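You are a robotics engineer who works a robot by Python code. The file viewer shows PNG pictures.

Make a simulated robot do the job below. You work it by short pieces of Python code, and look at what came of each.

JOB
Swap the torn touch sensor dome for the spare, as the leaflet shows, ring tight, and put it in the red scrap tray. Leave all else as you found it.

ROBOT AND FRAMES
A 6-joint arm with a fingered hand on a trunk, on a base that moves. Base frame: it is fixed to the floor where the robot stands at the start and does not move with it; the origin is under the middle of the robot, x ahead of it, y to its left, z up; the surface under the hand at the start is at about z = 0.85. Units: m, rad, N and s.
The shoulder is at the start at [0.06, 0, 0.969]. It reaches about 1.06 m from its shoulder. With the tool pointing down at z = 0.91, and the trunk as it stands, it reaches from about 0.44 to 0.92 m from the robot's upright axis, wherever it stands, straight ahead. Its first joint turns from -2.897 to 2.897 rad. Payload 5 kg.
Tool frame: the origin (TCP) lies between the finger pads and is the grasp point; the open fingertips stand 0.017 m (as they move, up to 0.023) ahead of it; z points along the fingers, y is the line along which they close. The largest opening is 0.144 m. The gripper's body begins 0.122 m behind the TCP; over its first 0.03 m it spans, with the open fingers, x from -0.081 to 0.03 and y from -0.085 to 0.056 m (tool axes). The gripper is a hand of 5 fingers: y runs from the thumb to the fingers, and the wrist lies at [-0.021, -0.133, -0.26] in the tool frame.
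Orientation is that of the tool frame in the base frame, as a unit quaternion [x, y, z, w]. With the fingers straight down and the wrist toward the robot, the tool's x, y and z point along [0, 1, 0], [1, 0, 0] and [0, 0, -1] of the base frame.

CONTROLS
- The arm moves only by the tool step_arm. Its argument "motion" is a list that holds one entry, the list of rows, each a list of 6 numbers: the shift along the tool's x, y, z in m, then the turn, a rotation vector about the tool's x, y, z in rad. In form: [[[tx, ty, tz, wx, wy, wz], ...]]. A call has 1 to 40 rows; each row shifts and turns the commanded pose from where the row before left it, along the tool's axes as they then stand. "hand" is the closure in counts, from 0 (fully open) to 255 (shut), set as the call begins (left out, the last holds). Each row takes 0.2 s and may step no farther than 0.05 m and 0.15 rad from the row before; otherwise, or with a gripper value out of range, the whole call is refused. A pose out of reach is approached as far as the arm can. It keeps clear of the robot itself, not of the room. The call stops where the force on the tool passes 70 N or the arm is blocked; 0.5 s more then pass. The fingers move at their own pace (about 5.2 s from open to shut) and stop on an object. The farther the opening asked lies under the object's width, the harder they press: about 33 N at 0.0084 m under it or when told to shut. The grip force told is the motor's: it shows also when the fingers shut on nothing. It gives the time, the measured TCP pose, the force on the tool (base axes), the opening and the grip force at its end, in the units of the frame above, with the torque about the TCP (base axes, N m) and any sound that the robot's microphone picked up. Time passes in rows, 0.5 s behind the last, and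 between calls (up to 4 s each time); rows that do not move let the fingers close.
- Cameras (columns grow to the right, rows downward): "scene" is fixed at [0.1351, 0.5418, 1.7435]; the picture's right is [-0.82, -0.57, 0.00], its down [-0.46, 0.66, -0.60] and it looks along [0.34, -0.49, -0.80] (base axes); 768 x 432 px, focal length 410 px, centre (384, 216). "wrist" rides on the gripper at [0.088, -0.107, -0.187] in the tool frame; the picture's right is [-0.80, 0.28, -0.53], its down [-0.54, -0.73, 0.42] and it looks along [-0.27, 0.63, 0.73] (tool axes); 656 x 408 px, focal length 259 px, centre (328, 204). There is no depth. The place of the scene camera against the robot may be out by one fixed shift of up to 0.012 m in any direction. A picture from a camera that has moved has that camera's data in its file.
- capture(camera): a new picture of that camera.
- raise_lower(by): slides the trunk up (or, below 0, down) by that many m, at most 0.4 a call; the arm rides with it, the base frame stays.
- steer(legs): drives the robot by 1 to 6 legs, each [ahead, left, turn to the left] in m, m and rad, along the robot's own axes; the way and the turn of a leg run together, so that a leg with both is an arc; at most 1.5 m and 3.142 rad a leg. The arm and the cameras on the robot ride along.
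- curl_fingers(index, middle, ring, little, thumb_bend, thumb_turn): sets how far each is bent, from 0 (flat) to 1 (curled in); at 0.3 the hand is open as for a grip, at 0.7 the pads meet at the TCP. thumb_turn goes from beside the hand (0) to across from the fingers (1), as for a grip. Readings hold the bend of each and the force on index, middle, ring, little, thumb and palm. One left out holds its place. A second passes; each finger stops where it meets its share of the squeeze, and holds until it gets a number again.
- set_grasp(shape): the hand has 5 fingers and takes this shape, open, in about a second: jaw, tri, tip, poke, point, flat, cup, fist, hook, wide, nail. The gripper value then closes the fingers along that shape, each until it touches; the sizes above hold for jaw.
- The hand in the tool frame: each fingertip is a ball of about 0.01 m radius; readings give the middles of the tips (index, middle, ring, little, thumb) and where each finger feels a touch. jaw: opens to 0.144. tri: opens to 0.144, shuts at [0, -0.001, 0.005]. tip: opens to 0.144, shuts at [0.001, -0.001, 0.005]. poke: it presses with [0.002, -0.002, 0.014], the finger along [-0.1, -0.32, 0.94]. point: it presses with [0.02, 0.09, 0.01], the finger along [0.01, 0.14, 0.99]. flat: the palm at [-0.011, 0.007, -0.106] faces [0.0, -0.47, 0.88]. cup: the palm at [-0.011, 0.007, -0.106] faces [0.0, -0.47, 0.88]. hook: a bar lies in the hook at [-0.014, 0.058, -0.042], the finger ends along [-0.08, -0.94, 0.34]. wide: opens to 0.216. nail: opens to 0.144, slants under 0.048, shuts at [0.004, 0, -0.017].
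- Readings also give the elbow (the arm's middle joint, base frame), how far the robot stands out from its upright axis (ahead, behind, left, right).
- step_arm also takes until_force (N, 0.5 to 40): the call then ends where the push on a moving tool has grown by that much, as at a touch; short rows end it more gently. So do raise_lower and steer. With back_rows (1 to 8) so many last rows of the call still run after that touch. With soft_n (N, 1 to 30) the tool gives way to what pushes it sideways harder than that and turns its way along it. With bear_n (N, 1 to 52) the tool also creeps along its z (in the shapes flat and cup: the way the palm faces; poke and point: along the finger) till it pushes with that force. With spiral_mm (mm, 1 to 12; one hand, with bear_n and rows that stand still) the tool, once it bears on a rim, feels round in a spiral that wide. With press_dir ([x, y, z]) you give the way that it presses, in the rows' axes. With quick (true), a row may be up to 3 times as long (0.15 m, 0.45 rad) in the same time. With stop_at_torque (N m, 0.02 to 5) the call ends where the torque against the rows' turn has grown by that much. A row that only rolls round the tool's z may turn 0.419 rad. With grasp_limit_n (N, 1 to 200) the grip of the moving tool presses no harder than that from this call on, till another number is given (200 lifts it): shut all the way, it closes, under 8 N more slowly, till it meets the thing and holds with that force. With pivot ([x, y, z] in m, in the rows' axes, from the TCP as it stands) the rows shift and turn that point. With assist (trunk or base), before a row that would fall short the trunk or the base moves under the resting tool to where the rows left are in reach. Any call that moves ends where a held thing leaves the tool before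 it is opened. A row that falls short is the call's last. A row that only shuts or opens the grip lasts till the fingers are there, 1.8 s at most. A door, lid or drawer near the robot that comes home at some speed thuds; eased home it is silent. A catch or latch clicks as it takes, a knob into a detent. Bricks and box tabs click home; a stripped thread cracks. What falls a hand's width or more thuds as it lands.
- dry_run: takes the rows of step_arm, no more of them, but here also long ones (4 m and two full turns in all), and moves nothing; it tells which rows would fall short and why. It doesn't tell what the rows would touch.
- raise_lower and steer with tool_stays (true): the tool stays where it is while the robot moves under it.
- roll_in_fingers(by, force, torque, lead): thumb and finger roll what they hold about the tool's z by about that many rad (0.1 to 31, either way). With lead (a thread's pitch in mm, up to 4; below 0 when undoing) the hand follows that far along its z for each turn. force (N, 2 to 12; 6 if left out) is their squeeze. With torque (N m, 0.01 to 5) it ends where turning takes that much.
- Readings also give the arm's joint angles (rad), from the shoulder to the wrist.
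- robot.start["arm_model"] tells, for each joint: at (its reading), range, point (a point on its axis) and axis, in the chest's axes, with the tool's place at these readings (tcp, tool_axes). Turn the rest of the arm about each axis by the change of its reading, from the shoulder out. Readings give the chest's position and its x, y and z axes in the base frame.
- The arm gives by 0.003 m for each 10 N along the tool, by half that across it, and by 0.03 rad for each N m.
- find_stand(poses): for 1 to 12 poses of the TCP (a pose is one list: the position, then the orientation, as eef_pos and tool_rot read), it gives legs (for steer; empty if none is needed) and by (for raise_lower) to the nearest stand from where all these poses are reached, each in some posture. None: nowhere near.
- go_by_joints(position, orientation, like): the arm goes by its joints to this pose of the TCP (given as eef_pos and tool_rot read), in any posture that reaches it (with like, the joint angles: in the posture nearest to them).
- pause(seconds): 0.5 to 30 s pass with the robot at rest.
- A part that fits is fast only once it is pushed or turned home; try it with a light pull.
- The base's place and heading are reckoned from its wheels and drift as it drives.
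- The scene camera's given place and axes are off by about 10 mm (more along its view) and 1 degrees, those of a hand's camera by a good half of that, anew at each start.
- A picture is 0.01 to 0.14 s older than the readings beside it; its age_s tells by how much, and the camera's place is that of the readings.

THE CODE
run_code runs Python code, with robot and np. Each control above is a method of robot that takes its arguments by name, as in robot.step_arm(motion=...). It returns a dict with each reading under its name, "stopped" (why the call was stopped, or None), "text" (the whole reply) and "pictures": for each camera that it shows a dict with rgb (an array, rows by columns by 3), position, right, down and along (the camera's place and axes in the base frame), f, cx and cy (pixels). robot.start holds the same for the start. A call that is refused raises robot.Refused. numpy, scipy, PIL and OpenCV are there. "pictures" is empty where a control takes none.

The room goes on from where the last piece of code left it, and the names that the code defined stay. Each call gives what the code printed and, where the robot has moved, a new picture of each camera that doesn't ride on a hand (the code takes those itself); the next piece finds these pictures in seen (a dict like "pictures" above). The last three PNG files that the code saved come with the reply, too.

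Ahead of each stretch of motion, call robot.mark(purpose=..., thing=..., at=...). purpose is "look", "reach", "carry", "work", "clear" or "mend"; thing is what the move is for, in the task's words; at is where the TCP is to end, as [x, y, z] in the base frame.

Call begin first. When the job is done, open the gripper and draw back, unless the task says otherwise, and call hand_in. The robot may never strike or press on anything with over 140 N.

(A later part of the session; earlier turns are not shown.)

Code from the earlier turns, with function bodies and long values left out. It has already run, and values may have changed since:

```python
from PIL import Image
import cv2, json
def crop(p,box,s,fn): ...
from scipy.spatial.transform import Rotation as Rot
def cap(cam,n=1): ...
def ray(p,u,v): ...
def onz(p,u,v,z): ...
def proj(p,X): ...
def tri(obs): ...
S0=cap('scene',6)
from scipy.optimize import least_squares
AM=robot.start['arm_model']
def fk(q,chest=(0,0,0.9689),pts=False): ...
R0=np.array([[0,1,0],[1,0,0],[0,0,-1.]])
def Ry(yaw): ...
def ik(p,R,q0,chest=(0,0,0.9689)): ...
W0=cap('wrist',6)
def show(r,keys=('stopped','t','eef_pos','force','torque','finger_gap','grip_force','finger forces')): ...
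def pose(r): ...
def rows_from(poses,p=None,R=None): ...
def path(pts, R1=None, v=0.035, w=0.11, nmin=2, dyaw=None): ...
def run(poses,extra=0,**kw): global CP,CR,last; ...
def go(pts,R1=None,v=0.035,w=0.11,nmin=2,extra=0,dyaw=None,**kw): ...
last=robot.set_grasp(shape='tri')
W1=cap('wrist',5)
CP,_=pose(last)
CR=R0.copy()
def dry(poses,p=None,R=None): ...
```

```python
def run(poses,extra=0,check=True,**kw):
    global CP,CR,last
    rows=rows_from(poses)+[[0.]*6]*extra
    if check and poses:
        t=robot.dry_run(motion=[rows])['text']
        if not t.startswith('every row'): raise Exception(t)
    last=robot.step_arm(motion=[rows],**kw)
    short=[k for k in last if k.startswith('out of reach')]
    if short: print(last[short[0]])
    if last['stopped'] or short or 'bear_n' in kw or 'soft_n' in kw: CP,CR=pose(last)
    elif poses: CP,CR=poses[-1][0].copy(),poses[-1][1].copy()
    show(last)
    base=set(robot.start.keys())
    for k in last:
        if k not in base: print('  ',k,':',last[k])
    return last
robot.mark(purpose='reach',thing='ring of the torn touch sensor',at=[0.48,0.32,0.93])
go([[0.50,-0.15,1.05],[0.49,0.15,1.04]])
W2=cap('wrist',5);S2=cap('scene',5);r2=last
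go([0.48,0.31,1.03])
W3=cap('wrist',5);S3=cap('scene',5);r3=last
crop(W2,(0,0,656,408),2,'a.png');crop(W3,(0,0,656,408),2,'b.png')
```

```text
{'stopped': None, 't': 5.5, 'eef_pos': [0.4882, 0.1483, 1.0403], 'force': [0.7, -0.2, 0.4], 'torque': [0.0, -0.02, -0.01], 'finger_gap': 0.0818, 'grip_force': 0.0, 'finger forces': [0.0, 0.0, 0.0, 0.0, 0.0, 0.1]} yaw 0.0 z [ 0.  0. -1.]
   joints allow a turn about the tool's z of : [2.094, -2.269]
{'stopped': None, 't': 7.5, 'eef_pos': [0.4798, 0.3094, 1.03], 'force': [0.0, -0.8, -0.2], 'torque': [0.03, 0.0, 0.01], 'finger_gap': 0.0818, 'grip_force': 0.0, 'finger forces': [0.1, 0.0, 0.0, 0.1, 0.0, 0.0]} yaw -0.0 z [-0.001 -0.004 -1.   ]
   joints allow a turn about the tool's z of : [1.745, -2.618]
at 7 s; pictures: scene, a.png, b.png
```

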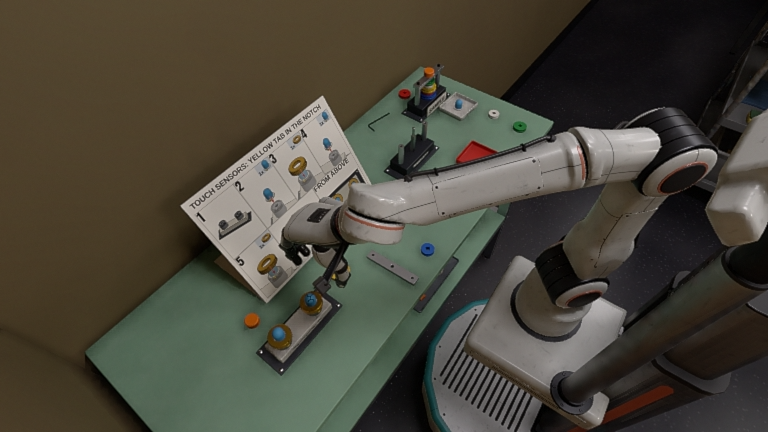

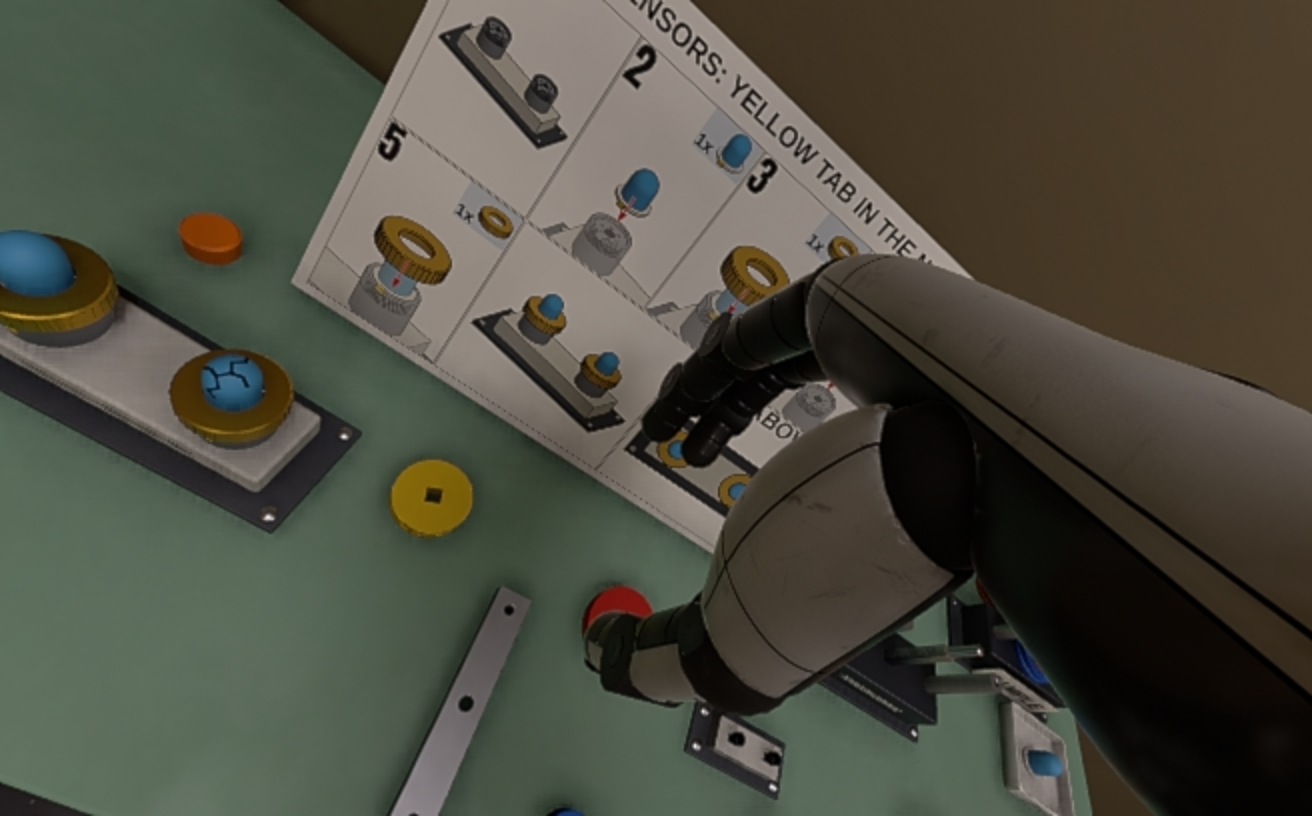

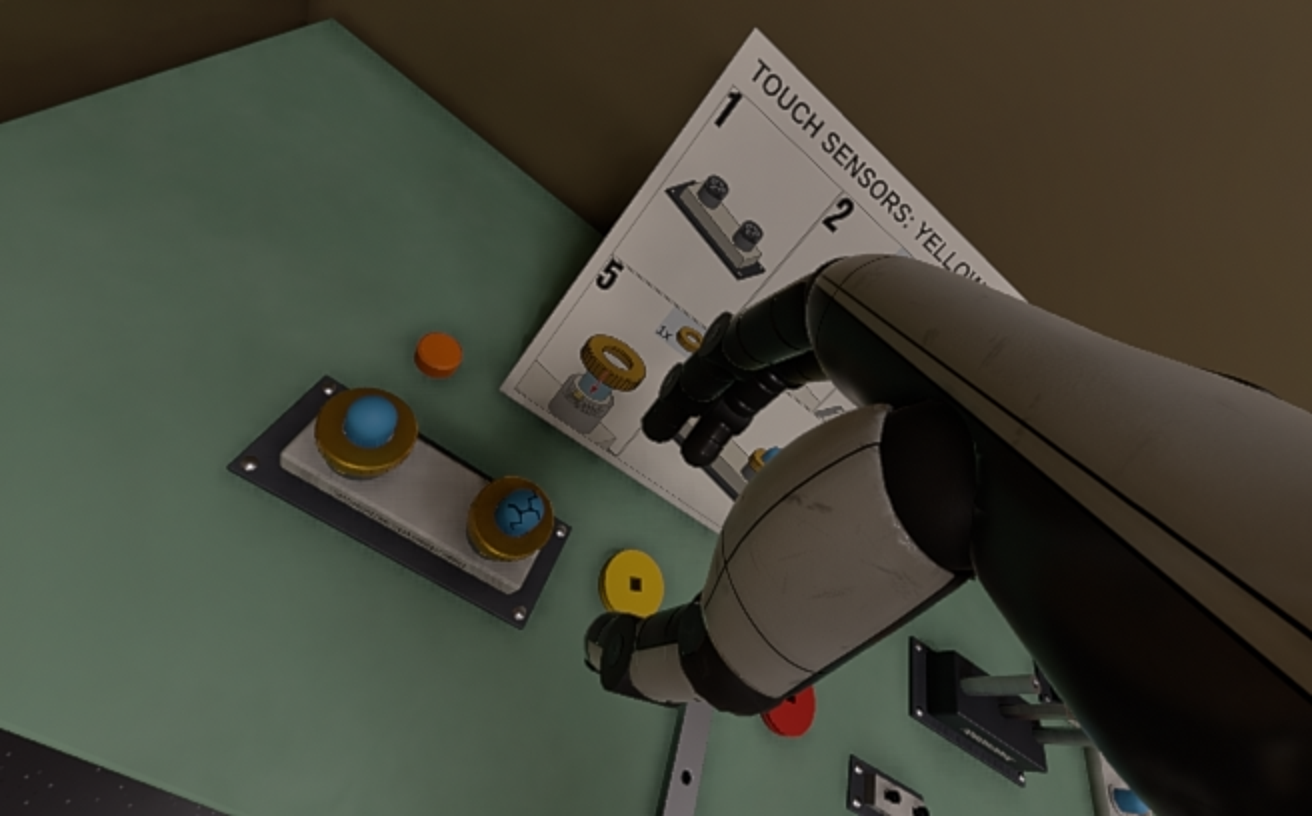

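```python
from PIL import ImageDraw
IM=dict(S=S0,W0=W0,W1=W1,W2=W2,W3=W3)
F={
'yel':dict(S=(339.2,270),W1=(13,175),W2=(433,495),W3=(636,584)),
'red':dict(S=(384.3,227.3),W0=(236,332),W1=(253,343)),
'blu':dict(S=(451.2,203.5),W0=(368,581),W1=(385,591)),
'bar1':dict(S=(373.2,255),W0=(70,281),W1=(89,293),W2=(509,610)),
'bar2':dict(S=(392,267),W2=(466,704),W3=(686,778)),
'pA':dict(S=(318,286.5),W2=(362,432),W3=(572,528)),
'pB':dict(S=(342.6,305),W2=(272,532),W3=(522,629)),
'pC':dict(S=(281.2,375.8),W3=(226,467)),
'pD':dict(S=(255.7,353),W3=(327,375)),
'LBL':dict(S=(266.5,303),W2=(291,283),W3=(500,389)),
'LBR':dict(S=(375.3,191),W0=(430,326),W1=(443,336)),
'LTL':dict(S=(180.4,205.6),W3=(756,28)),
'sp1':dict(S=(411.4,210.8),W0=(337,434),W1=(352,444),W2=(704,712),W3=(858,771)),
'sp2':dict(S=(418.6,215),W0=(313,459),W1=(329,470),W2=(696,747),W3=(857,804)),
'sp3':dict(S=(435,196.8),W0=(415,518),W1=(429,527),W2=(773,787)),
'bp1':dict(S=(387.6,170.6),W0=(520,368),W1=(531,376),W3=(919,648)),
'bp2':dict(S=(405.2,180.4),W0=(485,417),W1=(497,426),W3=(919,713)),
'bp3':dict(S=(436.6,148),W0=(637,517),W1=(647,524),W2=(913,734),W3=(1021,778)),
'tc':dict(S=(84.5,352),W3=(331,18)),
}
for f in F.values():
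    for k in f:
        f[k]=np.array(f[k],float)/(1 if k=='S' else 2)
def sheet(items,fn,r=8,s=10,cols=9):
    n=len(items);W=2*r*s;sh=Image.new('RGB',(cols*W,((n+cols-1)//cols)*W))
    for i,(lab,p,uv) in enumerate(items):
        M=np.float32([[1/s,0,uv[0]-r-0.5+0.5/s],[0,1/s,uv[1]-r-0.5+0.5/s]])
        a=cv2.warpAffine(p['rgb'],M,(W,W),flags=cv2.INTER_CUBIC|cv2.WARP_INVERSE_MAP)
        im=Image.fromarray(np.clip(a*1.5,0,255).astype(np.uint8));d=ImageDraw.Draw(im);c=W/2
        d.line([c-5,c,c+5,c],fill=(255,0,255));d.line([c,c-5,c,c+5],fill=(255,0,255));d.text((2,2),lab,fill=(255,255,0));d.rectangle([0,0,W-1,W-1],outline=(0,0,0))
        sh.paste(im,((i%cols)*W,(i//cols)*W))
    sh.save(fn)
sheet([(n+' '+k,IM[k],uv) for n,f in F.items() for k,uv in f.items()],'a.png')
crop(W2,(70,160,190,275),9,'b.png');crop(W3,(140,180,300,320),7,'c.png')
```

```text
at 7 s; pictures: a.png, b.png, c.png
```

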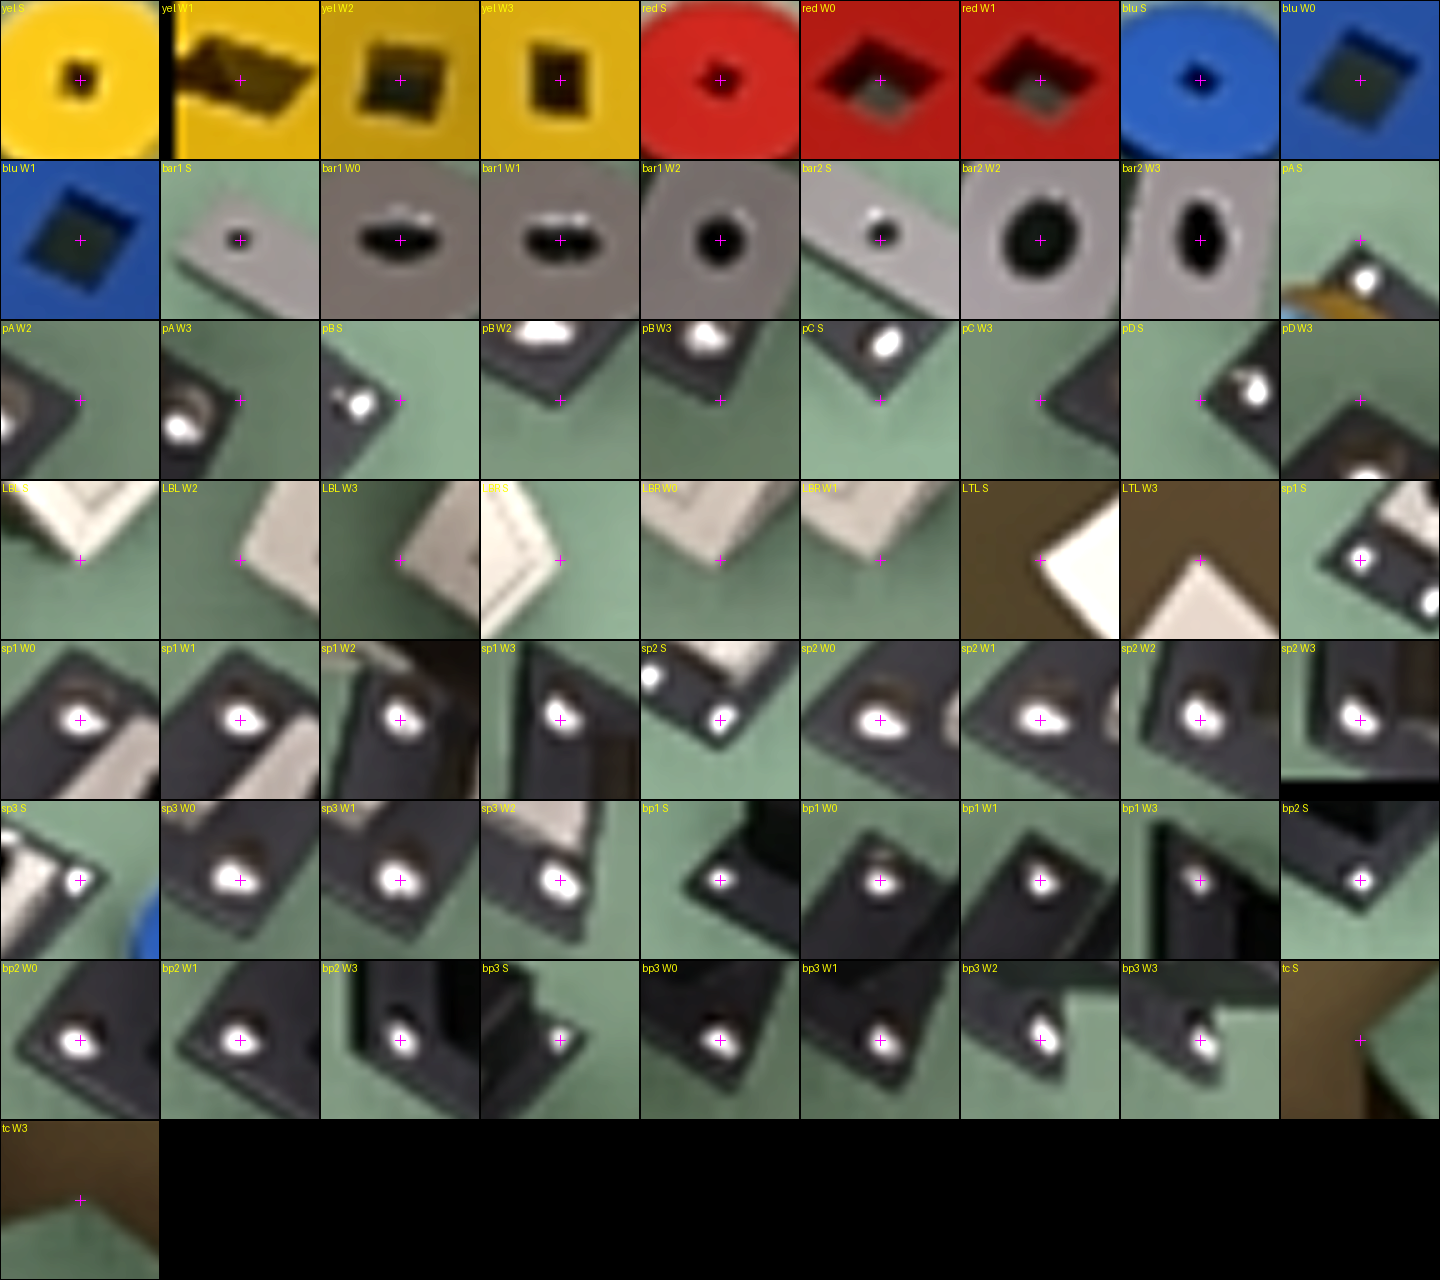

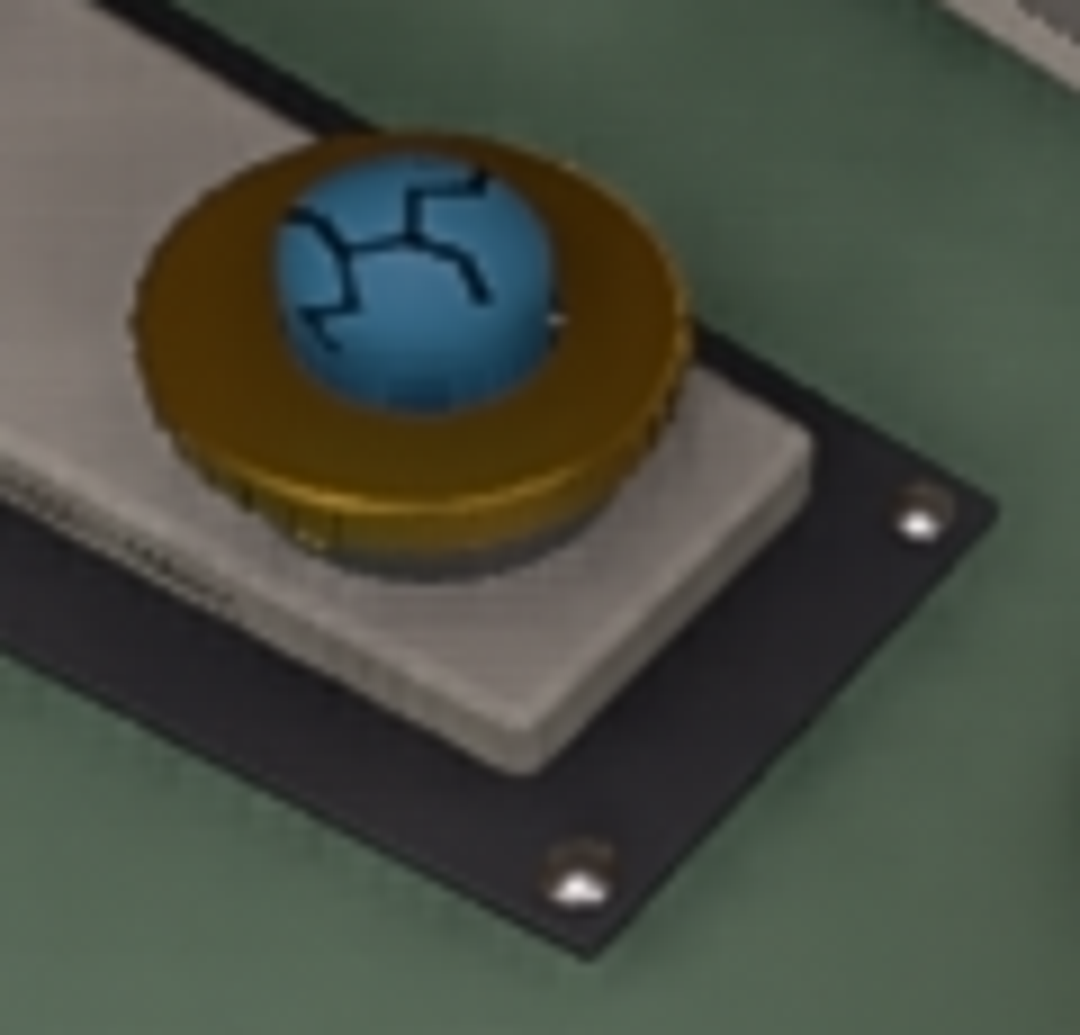

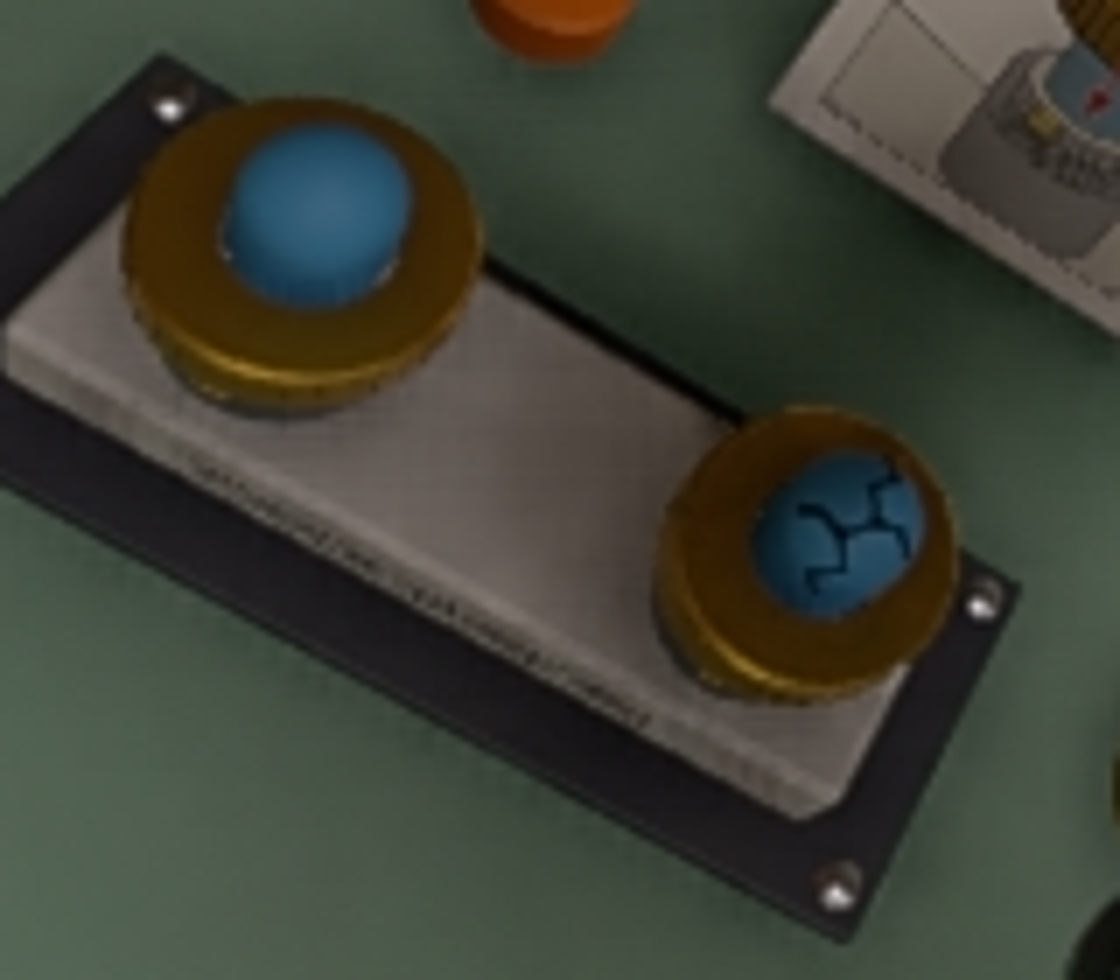

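```python
F['bar2']['S']=np.array([392.3,266.4]);F['pB']['W2']+=[-.4,.7];F['pB']['W3']+=[0,.5];F['pA']['W2']+=[0,.6];F['LBR']['W0']+=[-.2,.8];F['LBR']['W1']+=[-.2,.5]
F['crk1']=dict(S=np.array([240+636/9,270+238/9]),W2=np.array([70+412/9,160+240/9]),W3=np.array([140+877/7,180+522/7]))
F['crk2']=dict(W2=np.array([70+343/9,160+254/9]),W3=np.array([140+842/7,180+535/7]))
def corr(p,x):
    A=np.array([p['right'],p['down'],p['along']]).T
    u,_,vt=np.linalg.svd(A);A=u@vt
    q=dict(p);q['position']=np.array(p['position'])+A@x[:3];A=A@Rot.from_rotvec(x[3:6]).as_matrix()
    q['right'],q['down'],q['along']=A.T;return q
XS=np.zeros(6);XW=np.zeros(6);ABS=[];PRI={}
def C(p): return corr(p,XS if p['f']>300 else XW)
def ba(verbose=True):
    global XS,XW,PT
    names=list(F);P0=np.array([tri([(C(IM[k]),*uv) for k,uv in F[n].items()])[0] for n in names])
    wk=[k for k in IM if k[0]=='W']
    def res(x,det=False):
        xs,xw=x[:6],x[6:12];e=x[12:12+6*len(wk)].reshape(-1,6);P=x[12+6*len(wk):].reshape(-1,3)
        cams={k:(corr(p,xs) if k[0]=='S' else corr(p,xw+e[wk.index(k)])) for k,p in IM.items()}
        r=[];D={}
        for n,X in zip(names,P):
            for k,uv in F[n].items():
                d=proj(cams[k],X)-uv;r+=list(d/0.4);D[n+k]=d
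            if n in PRI: r+=list((X-PRI[n][0])/PRI[n][1])
        for i,(p,X,uv,s) in enumerate(ABS):
            d=proj(corr(p,xs if p['f']>300 else xw),X)-uv;r+=list(d/s);D['abs%d'%i]=d
        zz=np.array([P[names.index(n),2] for n in ('pA','pB','pC','pD')]);r+=list((zz-zz.mean())/0.0005)
        zz=np.array([P[names.index(n),2] for n in ('sp1','sp2','sp3','bp1','bp2','bp3')]);r+=list((zz-zz.mean())/0.0005)
        r+=[(P[names.index('LBL'),2]-P[names.index('LBR'),2])/.0005]
        r+=list(xs/[.012,.012,.018,.015,.015,.015])+list(xw/[.005,.005,.007,.009,.009,.009])+list((e/[.0003,.0003,.0003,.001,.001,.001]).ravel())
        return D if det else np.array(r)
    s=least_squares(res,np.r_[XS,XW,np.zeros(6*len(wk)),P0.ravel()],loss='soft_l1',f_scale=2,x_scale=0.01)
    XS,XW=s.x[:6],s.x[6:12];PT=dict(zip(names,s.x[12+6*len(wk):].reshape(-1,3)))
    sd=np.sqrt(np.diag(np.linalg.inv(s.jac.T@s.jac)))
    D=res(s.x,True);print('XS',XS,'XW',XW,'sd',sd[:12],'rms',np.sqrt(np.mean(np.square(list(D.values())))))
    print({k:v.round(1).tolist() for k,v in D.items() if np.abs(v).max()>.8})
    if verbose:
        for n in names:print(n,PT[n])
ba()
def tips(r): p,R=pose(r);return np.array(r['fingertips'])@R.T+p
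def circ(c,r,n=48,R=np.eye(3)):
    a=np.linspace(0,2*np.pi,n,endpoint=False);return np.array(c)+np.c_[r*np.cos(a),r*np.sin(a),0*a]@R.T
def ball(p,c,r,n=32):
    d=c-p['position'];d/=np.linalg.norm(d);a=np.cross(d,[0,0,1]);a/=np.linalg.norm(a);return circ(c,r,n,np.array([a,np.cross(d,a),d]).T)
def view(p,ctr,half,s,curves=(),fn=None,gain=1.4,gamma=1):
    uv=proj(p,ctr) if len(ctr)==3 else np.array(ctr);x0,y0=int(uv[0]-half),int(uv[1]-half)
    im=Image.fromarray(np.clip(255*(p['rgb']/255.)**gamma*gain,0,255).astype(np.uint8)).crop((x0,y0,x0+2*half,y0+2*half)).resize((2*half*s,)*2,Image.BICUBIC);d=ImageDraw.Draw(im)
    cols=[(255,0,255),(0,255,0),(255,60,0),(0,255,255),(255,255,255),(255,255,0)]
    for i,cv in enumerate(curves):
        for q in (proj(p,np.atleast_2d(cv))-[x0,y0])*s: d.ellipse([q[0]-1.3,q[1]-1.3,q[0]+1.3,q[1]+1.3],fill=cols[i%6])
    d.text((3,3),f'x0={x0} y0={y0} s={s}',fill=(255,255,0));print('view',fn,x0,y0,s)
    if fn: im.save(fn)
    return im
def side(ims,fn):
    sh=Image.new('RGB',(sum(i.width for i in ims),max(i.height for i in ims)));x=0
    for i in ims: sh.paste(i,(x,0));x+=i.width
    sh.save(fn)
p=C(W3);view(p,(330,265),85,6,[ball(p,t,.01) for t in tips(r3)[[0,1,4]]],'a.png',gain=1.2,gamma=.6)
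p=C(S3);a=view(p,r3['eef_pos'],45,8,[ball(p,t,.01) for t in tips(r3)[[0,1,4]]],gain=1.2,gamma=.6)
p=C(S2);b=view(p,r2['eef_pos'],45,8,[ball(p,t,.01) for t in tips(r2)[[0,1,4]]],gain=1.2,gamma=.6);side([a,b],'b.png')
```

```text
XS [-0.0123 -0.0006 -0.0135 -0.0184 -0.007   0.006 ] XW [ 0.0004  0.002   0.     -0.0122 -0.006   0.0061] sd [0.0066 0.006  0.0067 0.0046 0.0054 0.0029 0.0047 0.0049 0.0066 0.0048
 0.0031 0.0018] rms 0.13393729631341725
{}
yel [0.5106 0.2298 0.8601]
red [0.4909 0.0632 0.8598]
blu [ 0.3843 -0.1038  0.8613]
bar1 [0.4669 0.1476 0.8585]
bar2 [0.4088 0.1469 0.858 ]
pA [0.5281 0.2914 0.8523]
pB [0.4491 0.2949 0.8523]
pC [0.4586 0.4947 0.8523]
pD [0.538  0.4904 0.8522]
LBL [0.6004 0.3922 0.8515]
LBR [ 0.5857 -0.0293  0.8515]
LTL [0.7554 0.3859 1.1104]
sp1 [ 0.4642 -0.0284  0.8512]
sp2 [ 0.4404 -0.0276  0.8515]
sp3 [ 0.437  -0.1063  0.8511]
bp1 [ 0.6008 -0.1117  0.8516]
bp2 [ 0.5375 -0.1094  0.8515]
bp3 [ 0.5294 -0.2729  0.8514]
tc [0.8541 0.7048 0.8465]
crk1 [0.4898 0.3425 0.9361]
crk2 [0.4854 0.3465 0.9349]
view a.png 245 180 6
view None 273 221 8
view None 317 163 8
at 7 s; pictures: a.png, b.png
```

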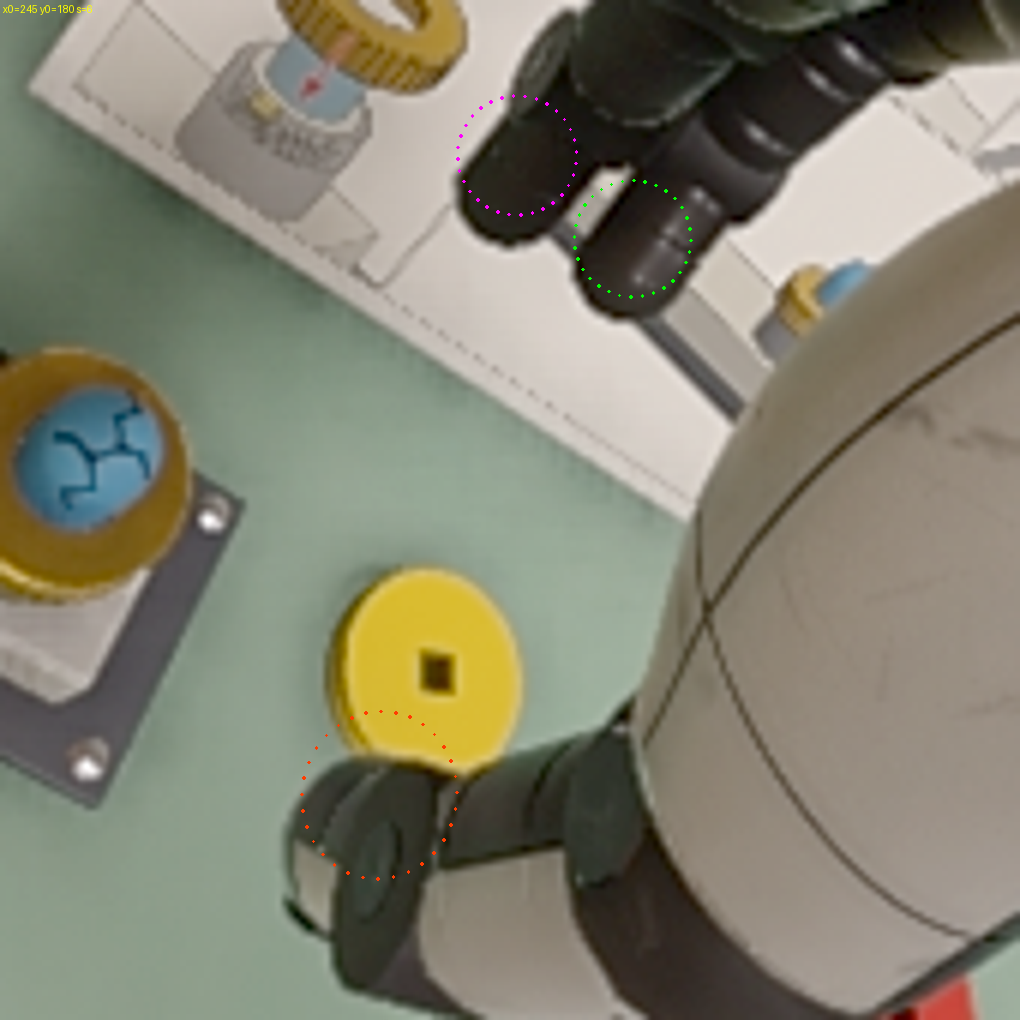

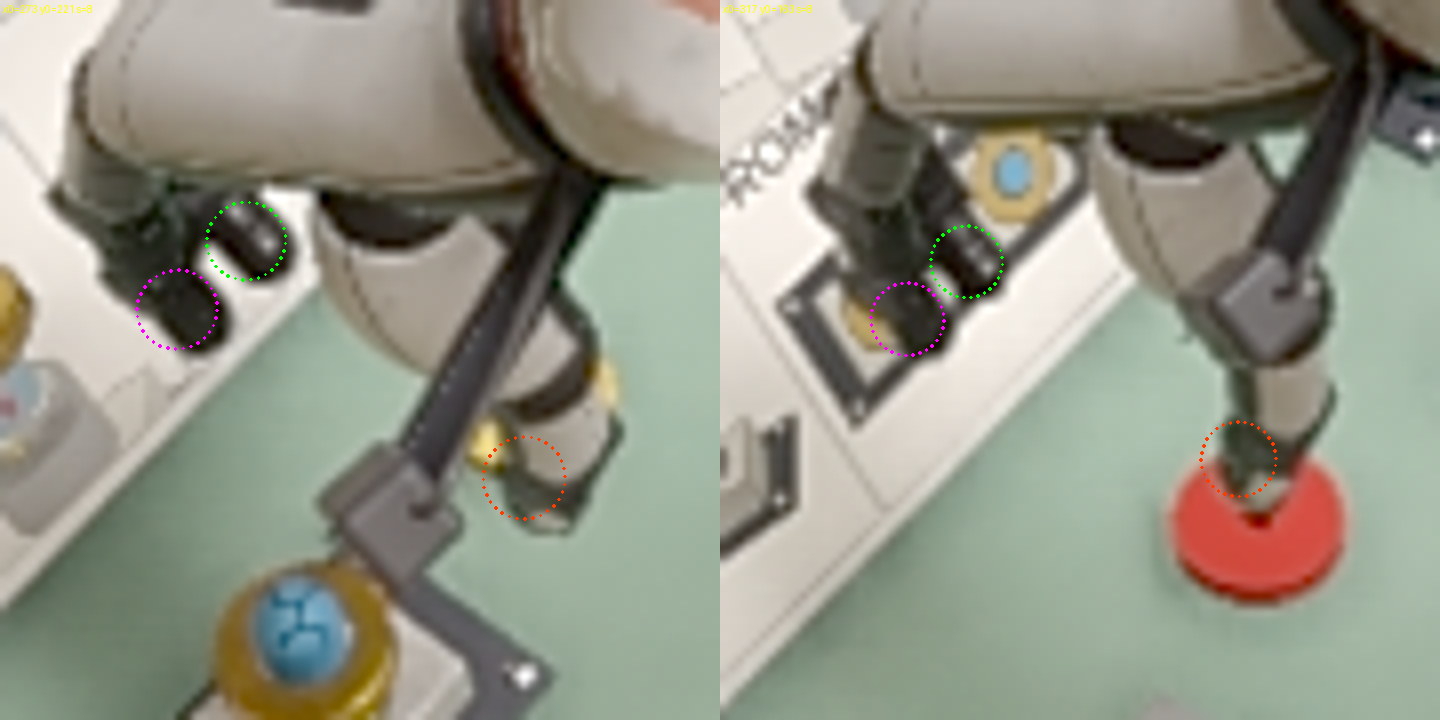

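```python
ABS=[(W3,tips(r3)[0],np.array([245+513/6,180+186/6]),1.),(W3,tips(r3)[1],np.array([245+629/6,180+264/6]),1.),
(S3,tips(r3)[0],np.array([273+193/8,221+316/8]),.7),(S3,tips(r3)[1],np.array([273+259/8,221+248/8]),.7),
(S2,tips(r2)[0],np.array([317+200/8,163+325/8]),.7),(S2,tips(r2)[1],np.array([317+256/8,163+267/8]),.7)]
ba()
def fitcirc(obs,x0,fix={}):
    # obs: (pic,[(u,v)..]); x=[cx,cy,z,r]
    def f(x):
        r=[]
        for p,uvs in obs:
            for u,v in uvs: r.append((np.linalg.norm(onz(p,u,v,x[2])[:2]-x[:2])-x[3])*1000)
        return r+[(x[k]-v)*1e5 for k,v in fix.items()]
    s=least_squares(f,x0,x_scale=.001);print(s.x,np.round(s.fun,1));return s.x
def Z(pts,x0,y0,s): return [(x0+u/s,y0+v/s) for u,v in pts]
ringobs=lambda:[(C(W2),Z([(134,320),(190,205),(300,145),(420,128),(560,160),(660,235),(692,325),(640,435),(520,500),(400,513),(270,490),(170,415)],70,160,9)),
 (C(W3),Z([(815,405),(900,437),(950,505),(955,580),(905,660),(820,695),(740,678),(680,625),(660,560),(690,470),(745,422)],140,180,7)),
 (C(S0),Z([(540,295),(570,220),(645,188),(715,215),(742,285),(715,355),(640,392),(565,365)],240,270,9))]
x=fitcirc(ringobs(),[.485,.343,.91,.024])
cv=[circ(x[:3],x[3]),circ(x[:3]-[0,0,.012],x[3]),circ(x[:3],.011)]
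side([view(C(p),x[:3],h,s,cv) for p,h,s in ((W2,40,7),(W3,28,10),(S0,17,16))],'a.png')
crop(W2,(170,100,240,175),12,'b.png')
```

```text
XS [-0.0137 -0.0015 -0.0163 -0.0177 -0.009   0.0068] XW [ 0.0011 -0.0022 -0.0014 -0.0112 -0.0056  0.0064] sd [0.0048 0.0042 0.0046 0.0042 0.0051 0.0028 0.001  0.0014 0.0043 0.0045
 0.0029 0.0017] rms 0.14831878826583508
{}
yel [0.5133 0.2321 0.8636]
red [0.4937 0.0655 0.8632]
blu [ 0.3871 -0.1015  0.8644]
bar1 [0.4696 0.1498 0.862 ]
bar2 [0.4115 0.1492 0.8613]
pA [0.5309 0.2936 0.8557]
pB [0.4518 0.2971 0.8556]
pC [0.4613 0.4969 0.8557]
pD [0.5407 0.4926 0.8556]
LBL [0.6031 0.3944 0.855 ]
LBR [ 0.5884 -0.027   0.855 ]
LTL [0.7579 0.3881 1.114 ]
sp1 [ 0.467  -0.0261  0.8545]
sp2 [ 0.4432 -0.0252  0.8548]
sp3 [ 0.4398 -0.104   0.8544]
bp1 [ 0.6037 -0.1094  0.8549]
bp2 [ 0.5403 -0.1071  0.8549]
bp3 [ 0.5322 -0.2706  0.8547]
tc [0.8574 0.7074 0.8499]
crk1 [0.4924 0.3448 0.9395]
crk2 [0.4881 0.3487 0.9383]
[0.4944 0.3474 0.9137 0.0256] [-0.3 -0.1 -0.2 -0.1 -0.5 -0.4 -0.1 -0.1 -0.4 -0.8 -0.3 -0.5  0.4  0.7
  1.   0.5 -0.6 -0.5 -0.2  0.6  0.5 -0.5 -0.4 -1.5  0.4  0.8 -0.1 -0.3
  1.4  1.7 -0. ]
view None 77 155 7
view None 228 230 10
view None 293 284 16
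at 7 s; pictures: a.png, b.png
```

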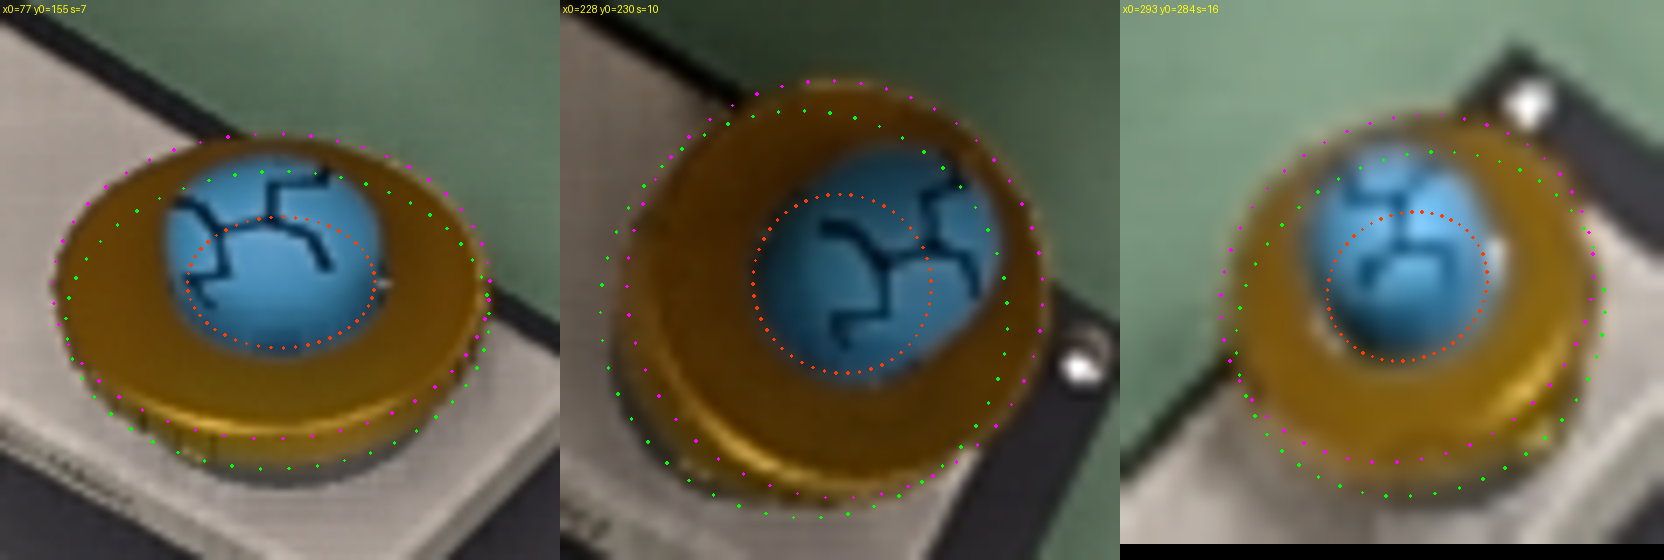

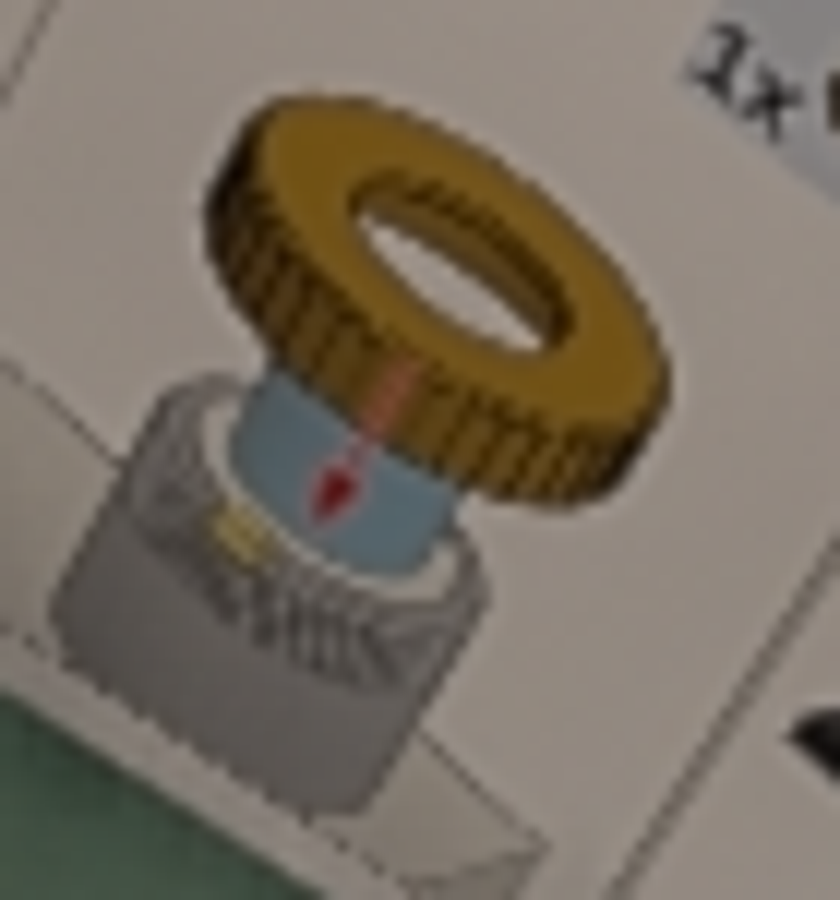

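```python
RC=np.array([0.4944,0.3474])
p0=np.r_[RC,0.912]
print(dry([(p0,Ry(np.radians(a))) for a in list(range(-10,-91,-10))+list(range(-80,131,10))]))
robot.mark(purpose='reach',thing='ring of the torn touch sensor',at=[0.494,0.347,0.912])
go([np.r_[RC,1.02],np.r_[RC,0.962]],Ry(np.radians(-80)),w=.13,hand=120)
W4=cap('wrist',5);S4=cap('scene',5);r4=robot.capture(camera='wrist');print(r4['text'])
crop(W4,(0,0,656,408),2,'a.png')
p=C(W4)
it=[(n,W4,proj(p,X)) for n,X in PT.items() if (X-p['position'])@p['along']>0 and 0<proj(p,X)[0]<656 and 0<proj(p,X)[1]<408]
sheet(it,'b.png',r=10,s=10,cols=6);print([(a,c) for a,b,c in it])
```

```text
every row is in reach
fingertips at the last pose, as now bent (base frame): [[0.451, 0.378, 0.906], [0.47, 0.394, 0.906], [0.527, 0.362, 0.991], [0.54, 0.37, 1.0], [0.527, 0.306, 0.907]]
{'stopped': None, 't': 10.9, 'eef_pos': [0.4945, 0.3464, 0.961], 'force': [-0.1, -0.8, -0.3], 'torque': [0.0, 0.01, -0.03], 'finger_gap': 0.0752, 'grip_force': 0.1, 'finger forces': [0.1, 0.1, 0.0, 0.0, 0.0, 0.0]} yaw -79.7 z [ 0.002 -0.002 -1.   ]
   joints allow a turn about the tool's z of : [0.524, -4.014]
taken
[('yel', array([315.1436, 206.3973])), ('red', array([363.1312, 157.0857])), ('blu', array([419.3856, 151.7415])), ('bar1', array([356.3097, 192.8526])), ('bar2', array([380.629 , 215.2224])), ('pA', array([280.5392, 230.12  ])), ('pB', array([324.5697, 269.9097])), ('pD', array([134.1332, 397.5465])), ('LBL', array([170.3133, 253.9267])), ('LBR', array([342.6039, 105.4085])), ('sp1', array([383.6448, 146.1298])), ('sp2', array([391.4131, 153.896 ])), ('sp3', array([401.0039, 138.2668])), ('bp1', array([351.5955,  86.9789])), ('bp2', array([371.1244, 107.2452])), ('bp3', array([391.8682,  86.4965])), ('crk1', array([317.0068, 262.8388])), ('crk2',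 array([317.9588, 269.2675]))]
at 11 s; pictures: scene, a.png, b.png
```

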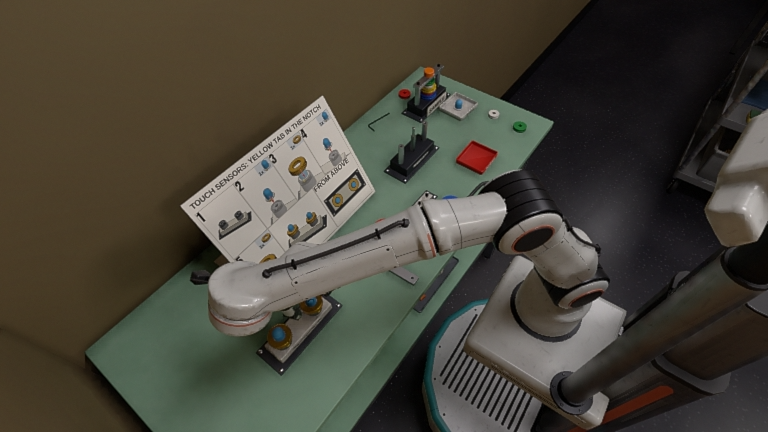

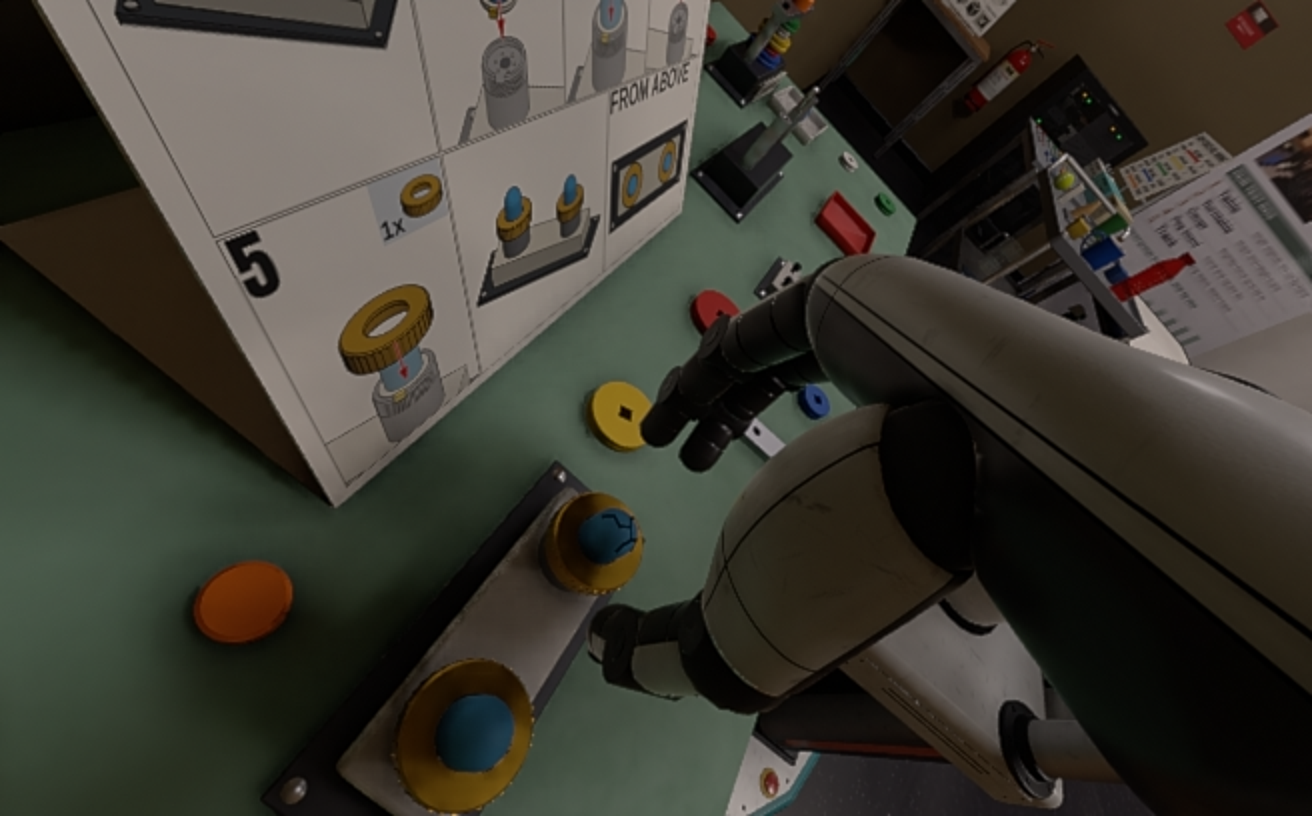

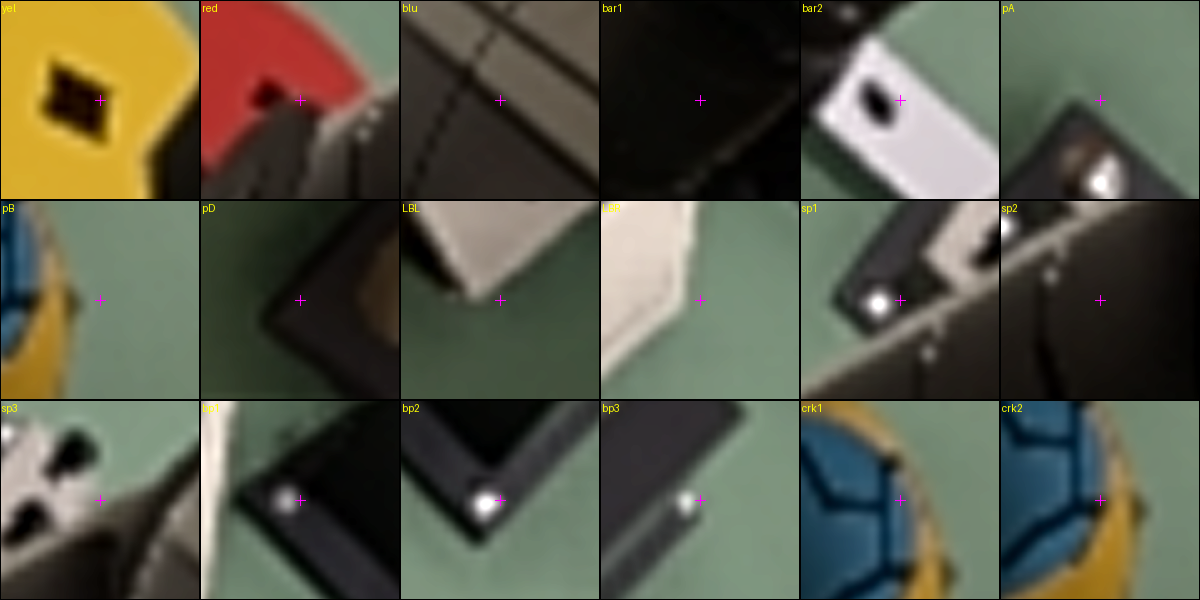

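```python
r4=last
IM['W4']=W4;pr={a:c for a,b,c in it}
for n,d in dict(yel=(-2.3,.1),bar2=(-2.3,.4),pA=(-2.2,0),pD=(-4.0,1.8),LBL=(-2.8,.2),LBR=(-1.7,.8),sp1=(-2.2,.3),bp1=(-1.4,0),bp2=(-1.5,.4),bp3=(-1.4,.2),crk1=(-1.3,.7),crk2=(-2.1,.9)).items(): F[n]['W4']=pr[n]+d
ba()
x=fitcirc(ringobs(),[.485,.343,.91,.024])
cv=[circ(x[:3],x[3]),circ(x[:3]-[0,0,.011],x[3]),circ(x[:3],.012)]
side([view(C(p),x[:3],h,s,cv) for p,h,s in ((W2,40,7),(W3,28,10),(W4,35,8))],'a.png')
crop(W4,(160,135,240,230),11,'b.png');crop(W4,(225,0,285,70),14,'c.png')
print(last['text'])
```

```text
XS [-0.0106  0.0014 -0.0159 -0.0147 -0.013   0.0083] XW [-0.0001 -0.0018 -0.0002 -0.008  -0.0019  0.0062] sd [0.0035 0.0035 0.0024 0.0035 0.0034 0.0024 0.0008 0.0006 0.0012 0.0017
 0.0019 0.0014] rms 0.17240433445284162
{}
yel [0.5154 0.232  0.8617]
red [0.4956 0.0651 0.8618]
blu [ 0.389  -0.1019  0.8628]
bar1 [0.4715 0.1495 0.8602]
bar2 [0.4134 0.1485 0.8584]
pA [0.5329 0.2935 0.854 ]
pB [0.4535 0.297  0.854 ]
pC [0.4628 0.4971 0.854 ]
pD [0.5423 0.4929 0.854 ]
LBL [0.6049 0.3945 0.8538]
LBR [ 0.5906 -0.0272  0.8536]
LTL [0.7588 0.3886 1.1138]
sp1 [ 0.4691 -0.0265  0.8532]
sp2 [ 0.4451 -0.0256  0.8535]
sp3 [ 0.4417 -0.1045  0.8533]
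bp1 [ 0.6059 -0.1099  0.854 ]
bp2 [ 0.5424 -0.1075  0.8538]
bp3 [ 0.5345 -0.2715  0.8538]
tc [0.8601 0.7086 0.8488]
crk1 [0.4935 0.3448 0.9384]
crk2 [0.4894 0.3489 0.9365]
[0.496  0.3472 0.9121 0.0256] [-0.3 -0.1 -0.2 -0.1 -0.5 -0.4 -0.2 -0.2 -0.5 -0.8 -0.3 -0.6  0.5  0.9
  1.2  0.7 -0.5 -0.6 -0.3  0.4  0.4 -0.6 -0.4 -1.6  0.2  0.6 -0.2 -0.2
  1.7  2.   0.1]
view None 77 155 7
view None 228 230 10
view None 265 235 8
t: 10.9
eef_pos: [0.4945, 0.3464, 0.961]
tool_rot: [0.996, 0.09, 0.001, 0.001]
force: [-0.1, -0.8, -0.3]
torque: [0.0, 0.01, -0.03]
finger_gap: 0.0752
grip_force: 0.1
shape: tri
bend: [0.49, 0.49, 0.95, 0.96, 0.49, 1.0]
finger forces: [0.1, 0.1, 0.0, 0.0, 0.0, 0.0]
fingertips: [[0.0121, 0.0486, 0.0057], [-0.0126, 0.0479, 0.0056], [-0.0359, -0.01, -0.0787], [-0.0518, -0.0122, -0.0874], [-0.0002, -0.0489, 0.0035]]
joint angles: [-0.885, 0.487, 0.0, 1.279, -1.306, 2.257, 1.456]
elbow: [0.1865, 0.1541, 1.265]
joints allow a turn about the tool's z of: [0.524, -4.014]
trunk travel left (down, up): [-0.378, 0.212]
robot x, y, heading: [0.0047, -0.0015, 0.002]
stands out: [0.574, 0.319, 0.53, 0.319]
chest position: [0.0006, 0.0022, 0.9695]
chest axes: [[1.0, 0.0, -0.0007], [0.0, 1.0, -0.0016], [0.0007, 0.0016, 1.0]]
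at 11 s; pictures: a.png, b.png, c.png
```

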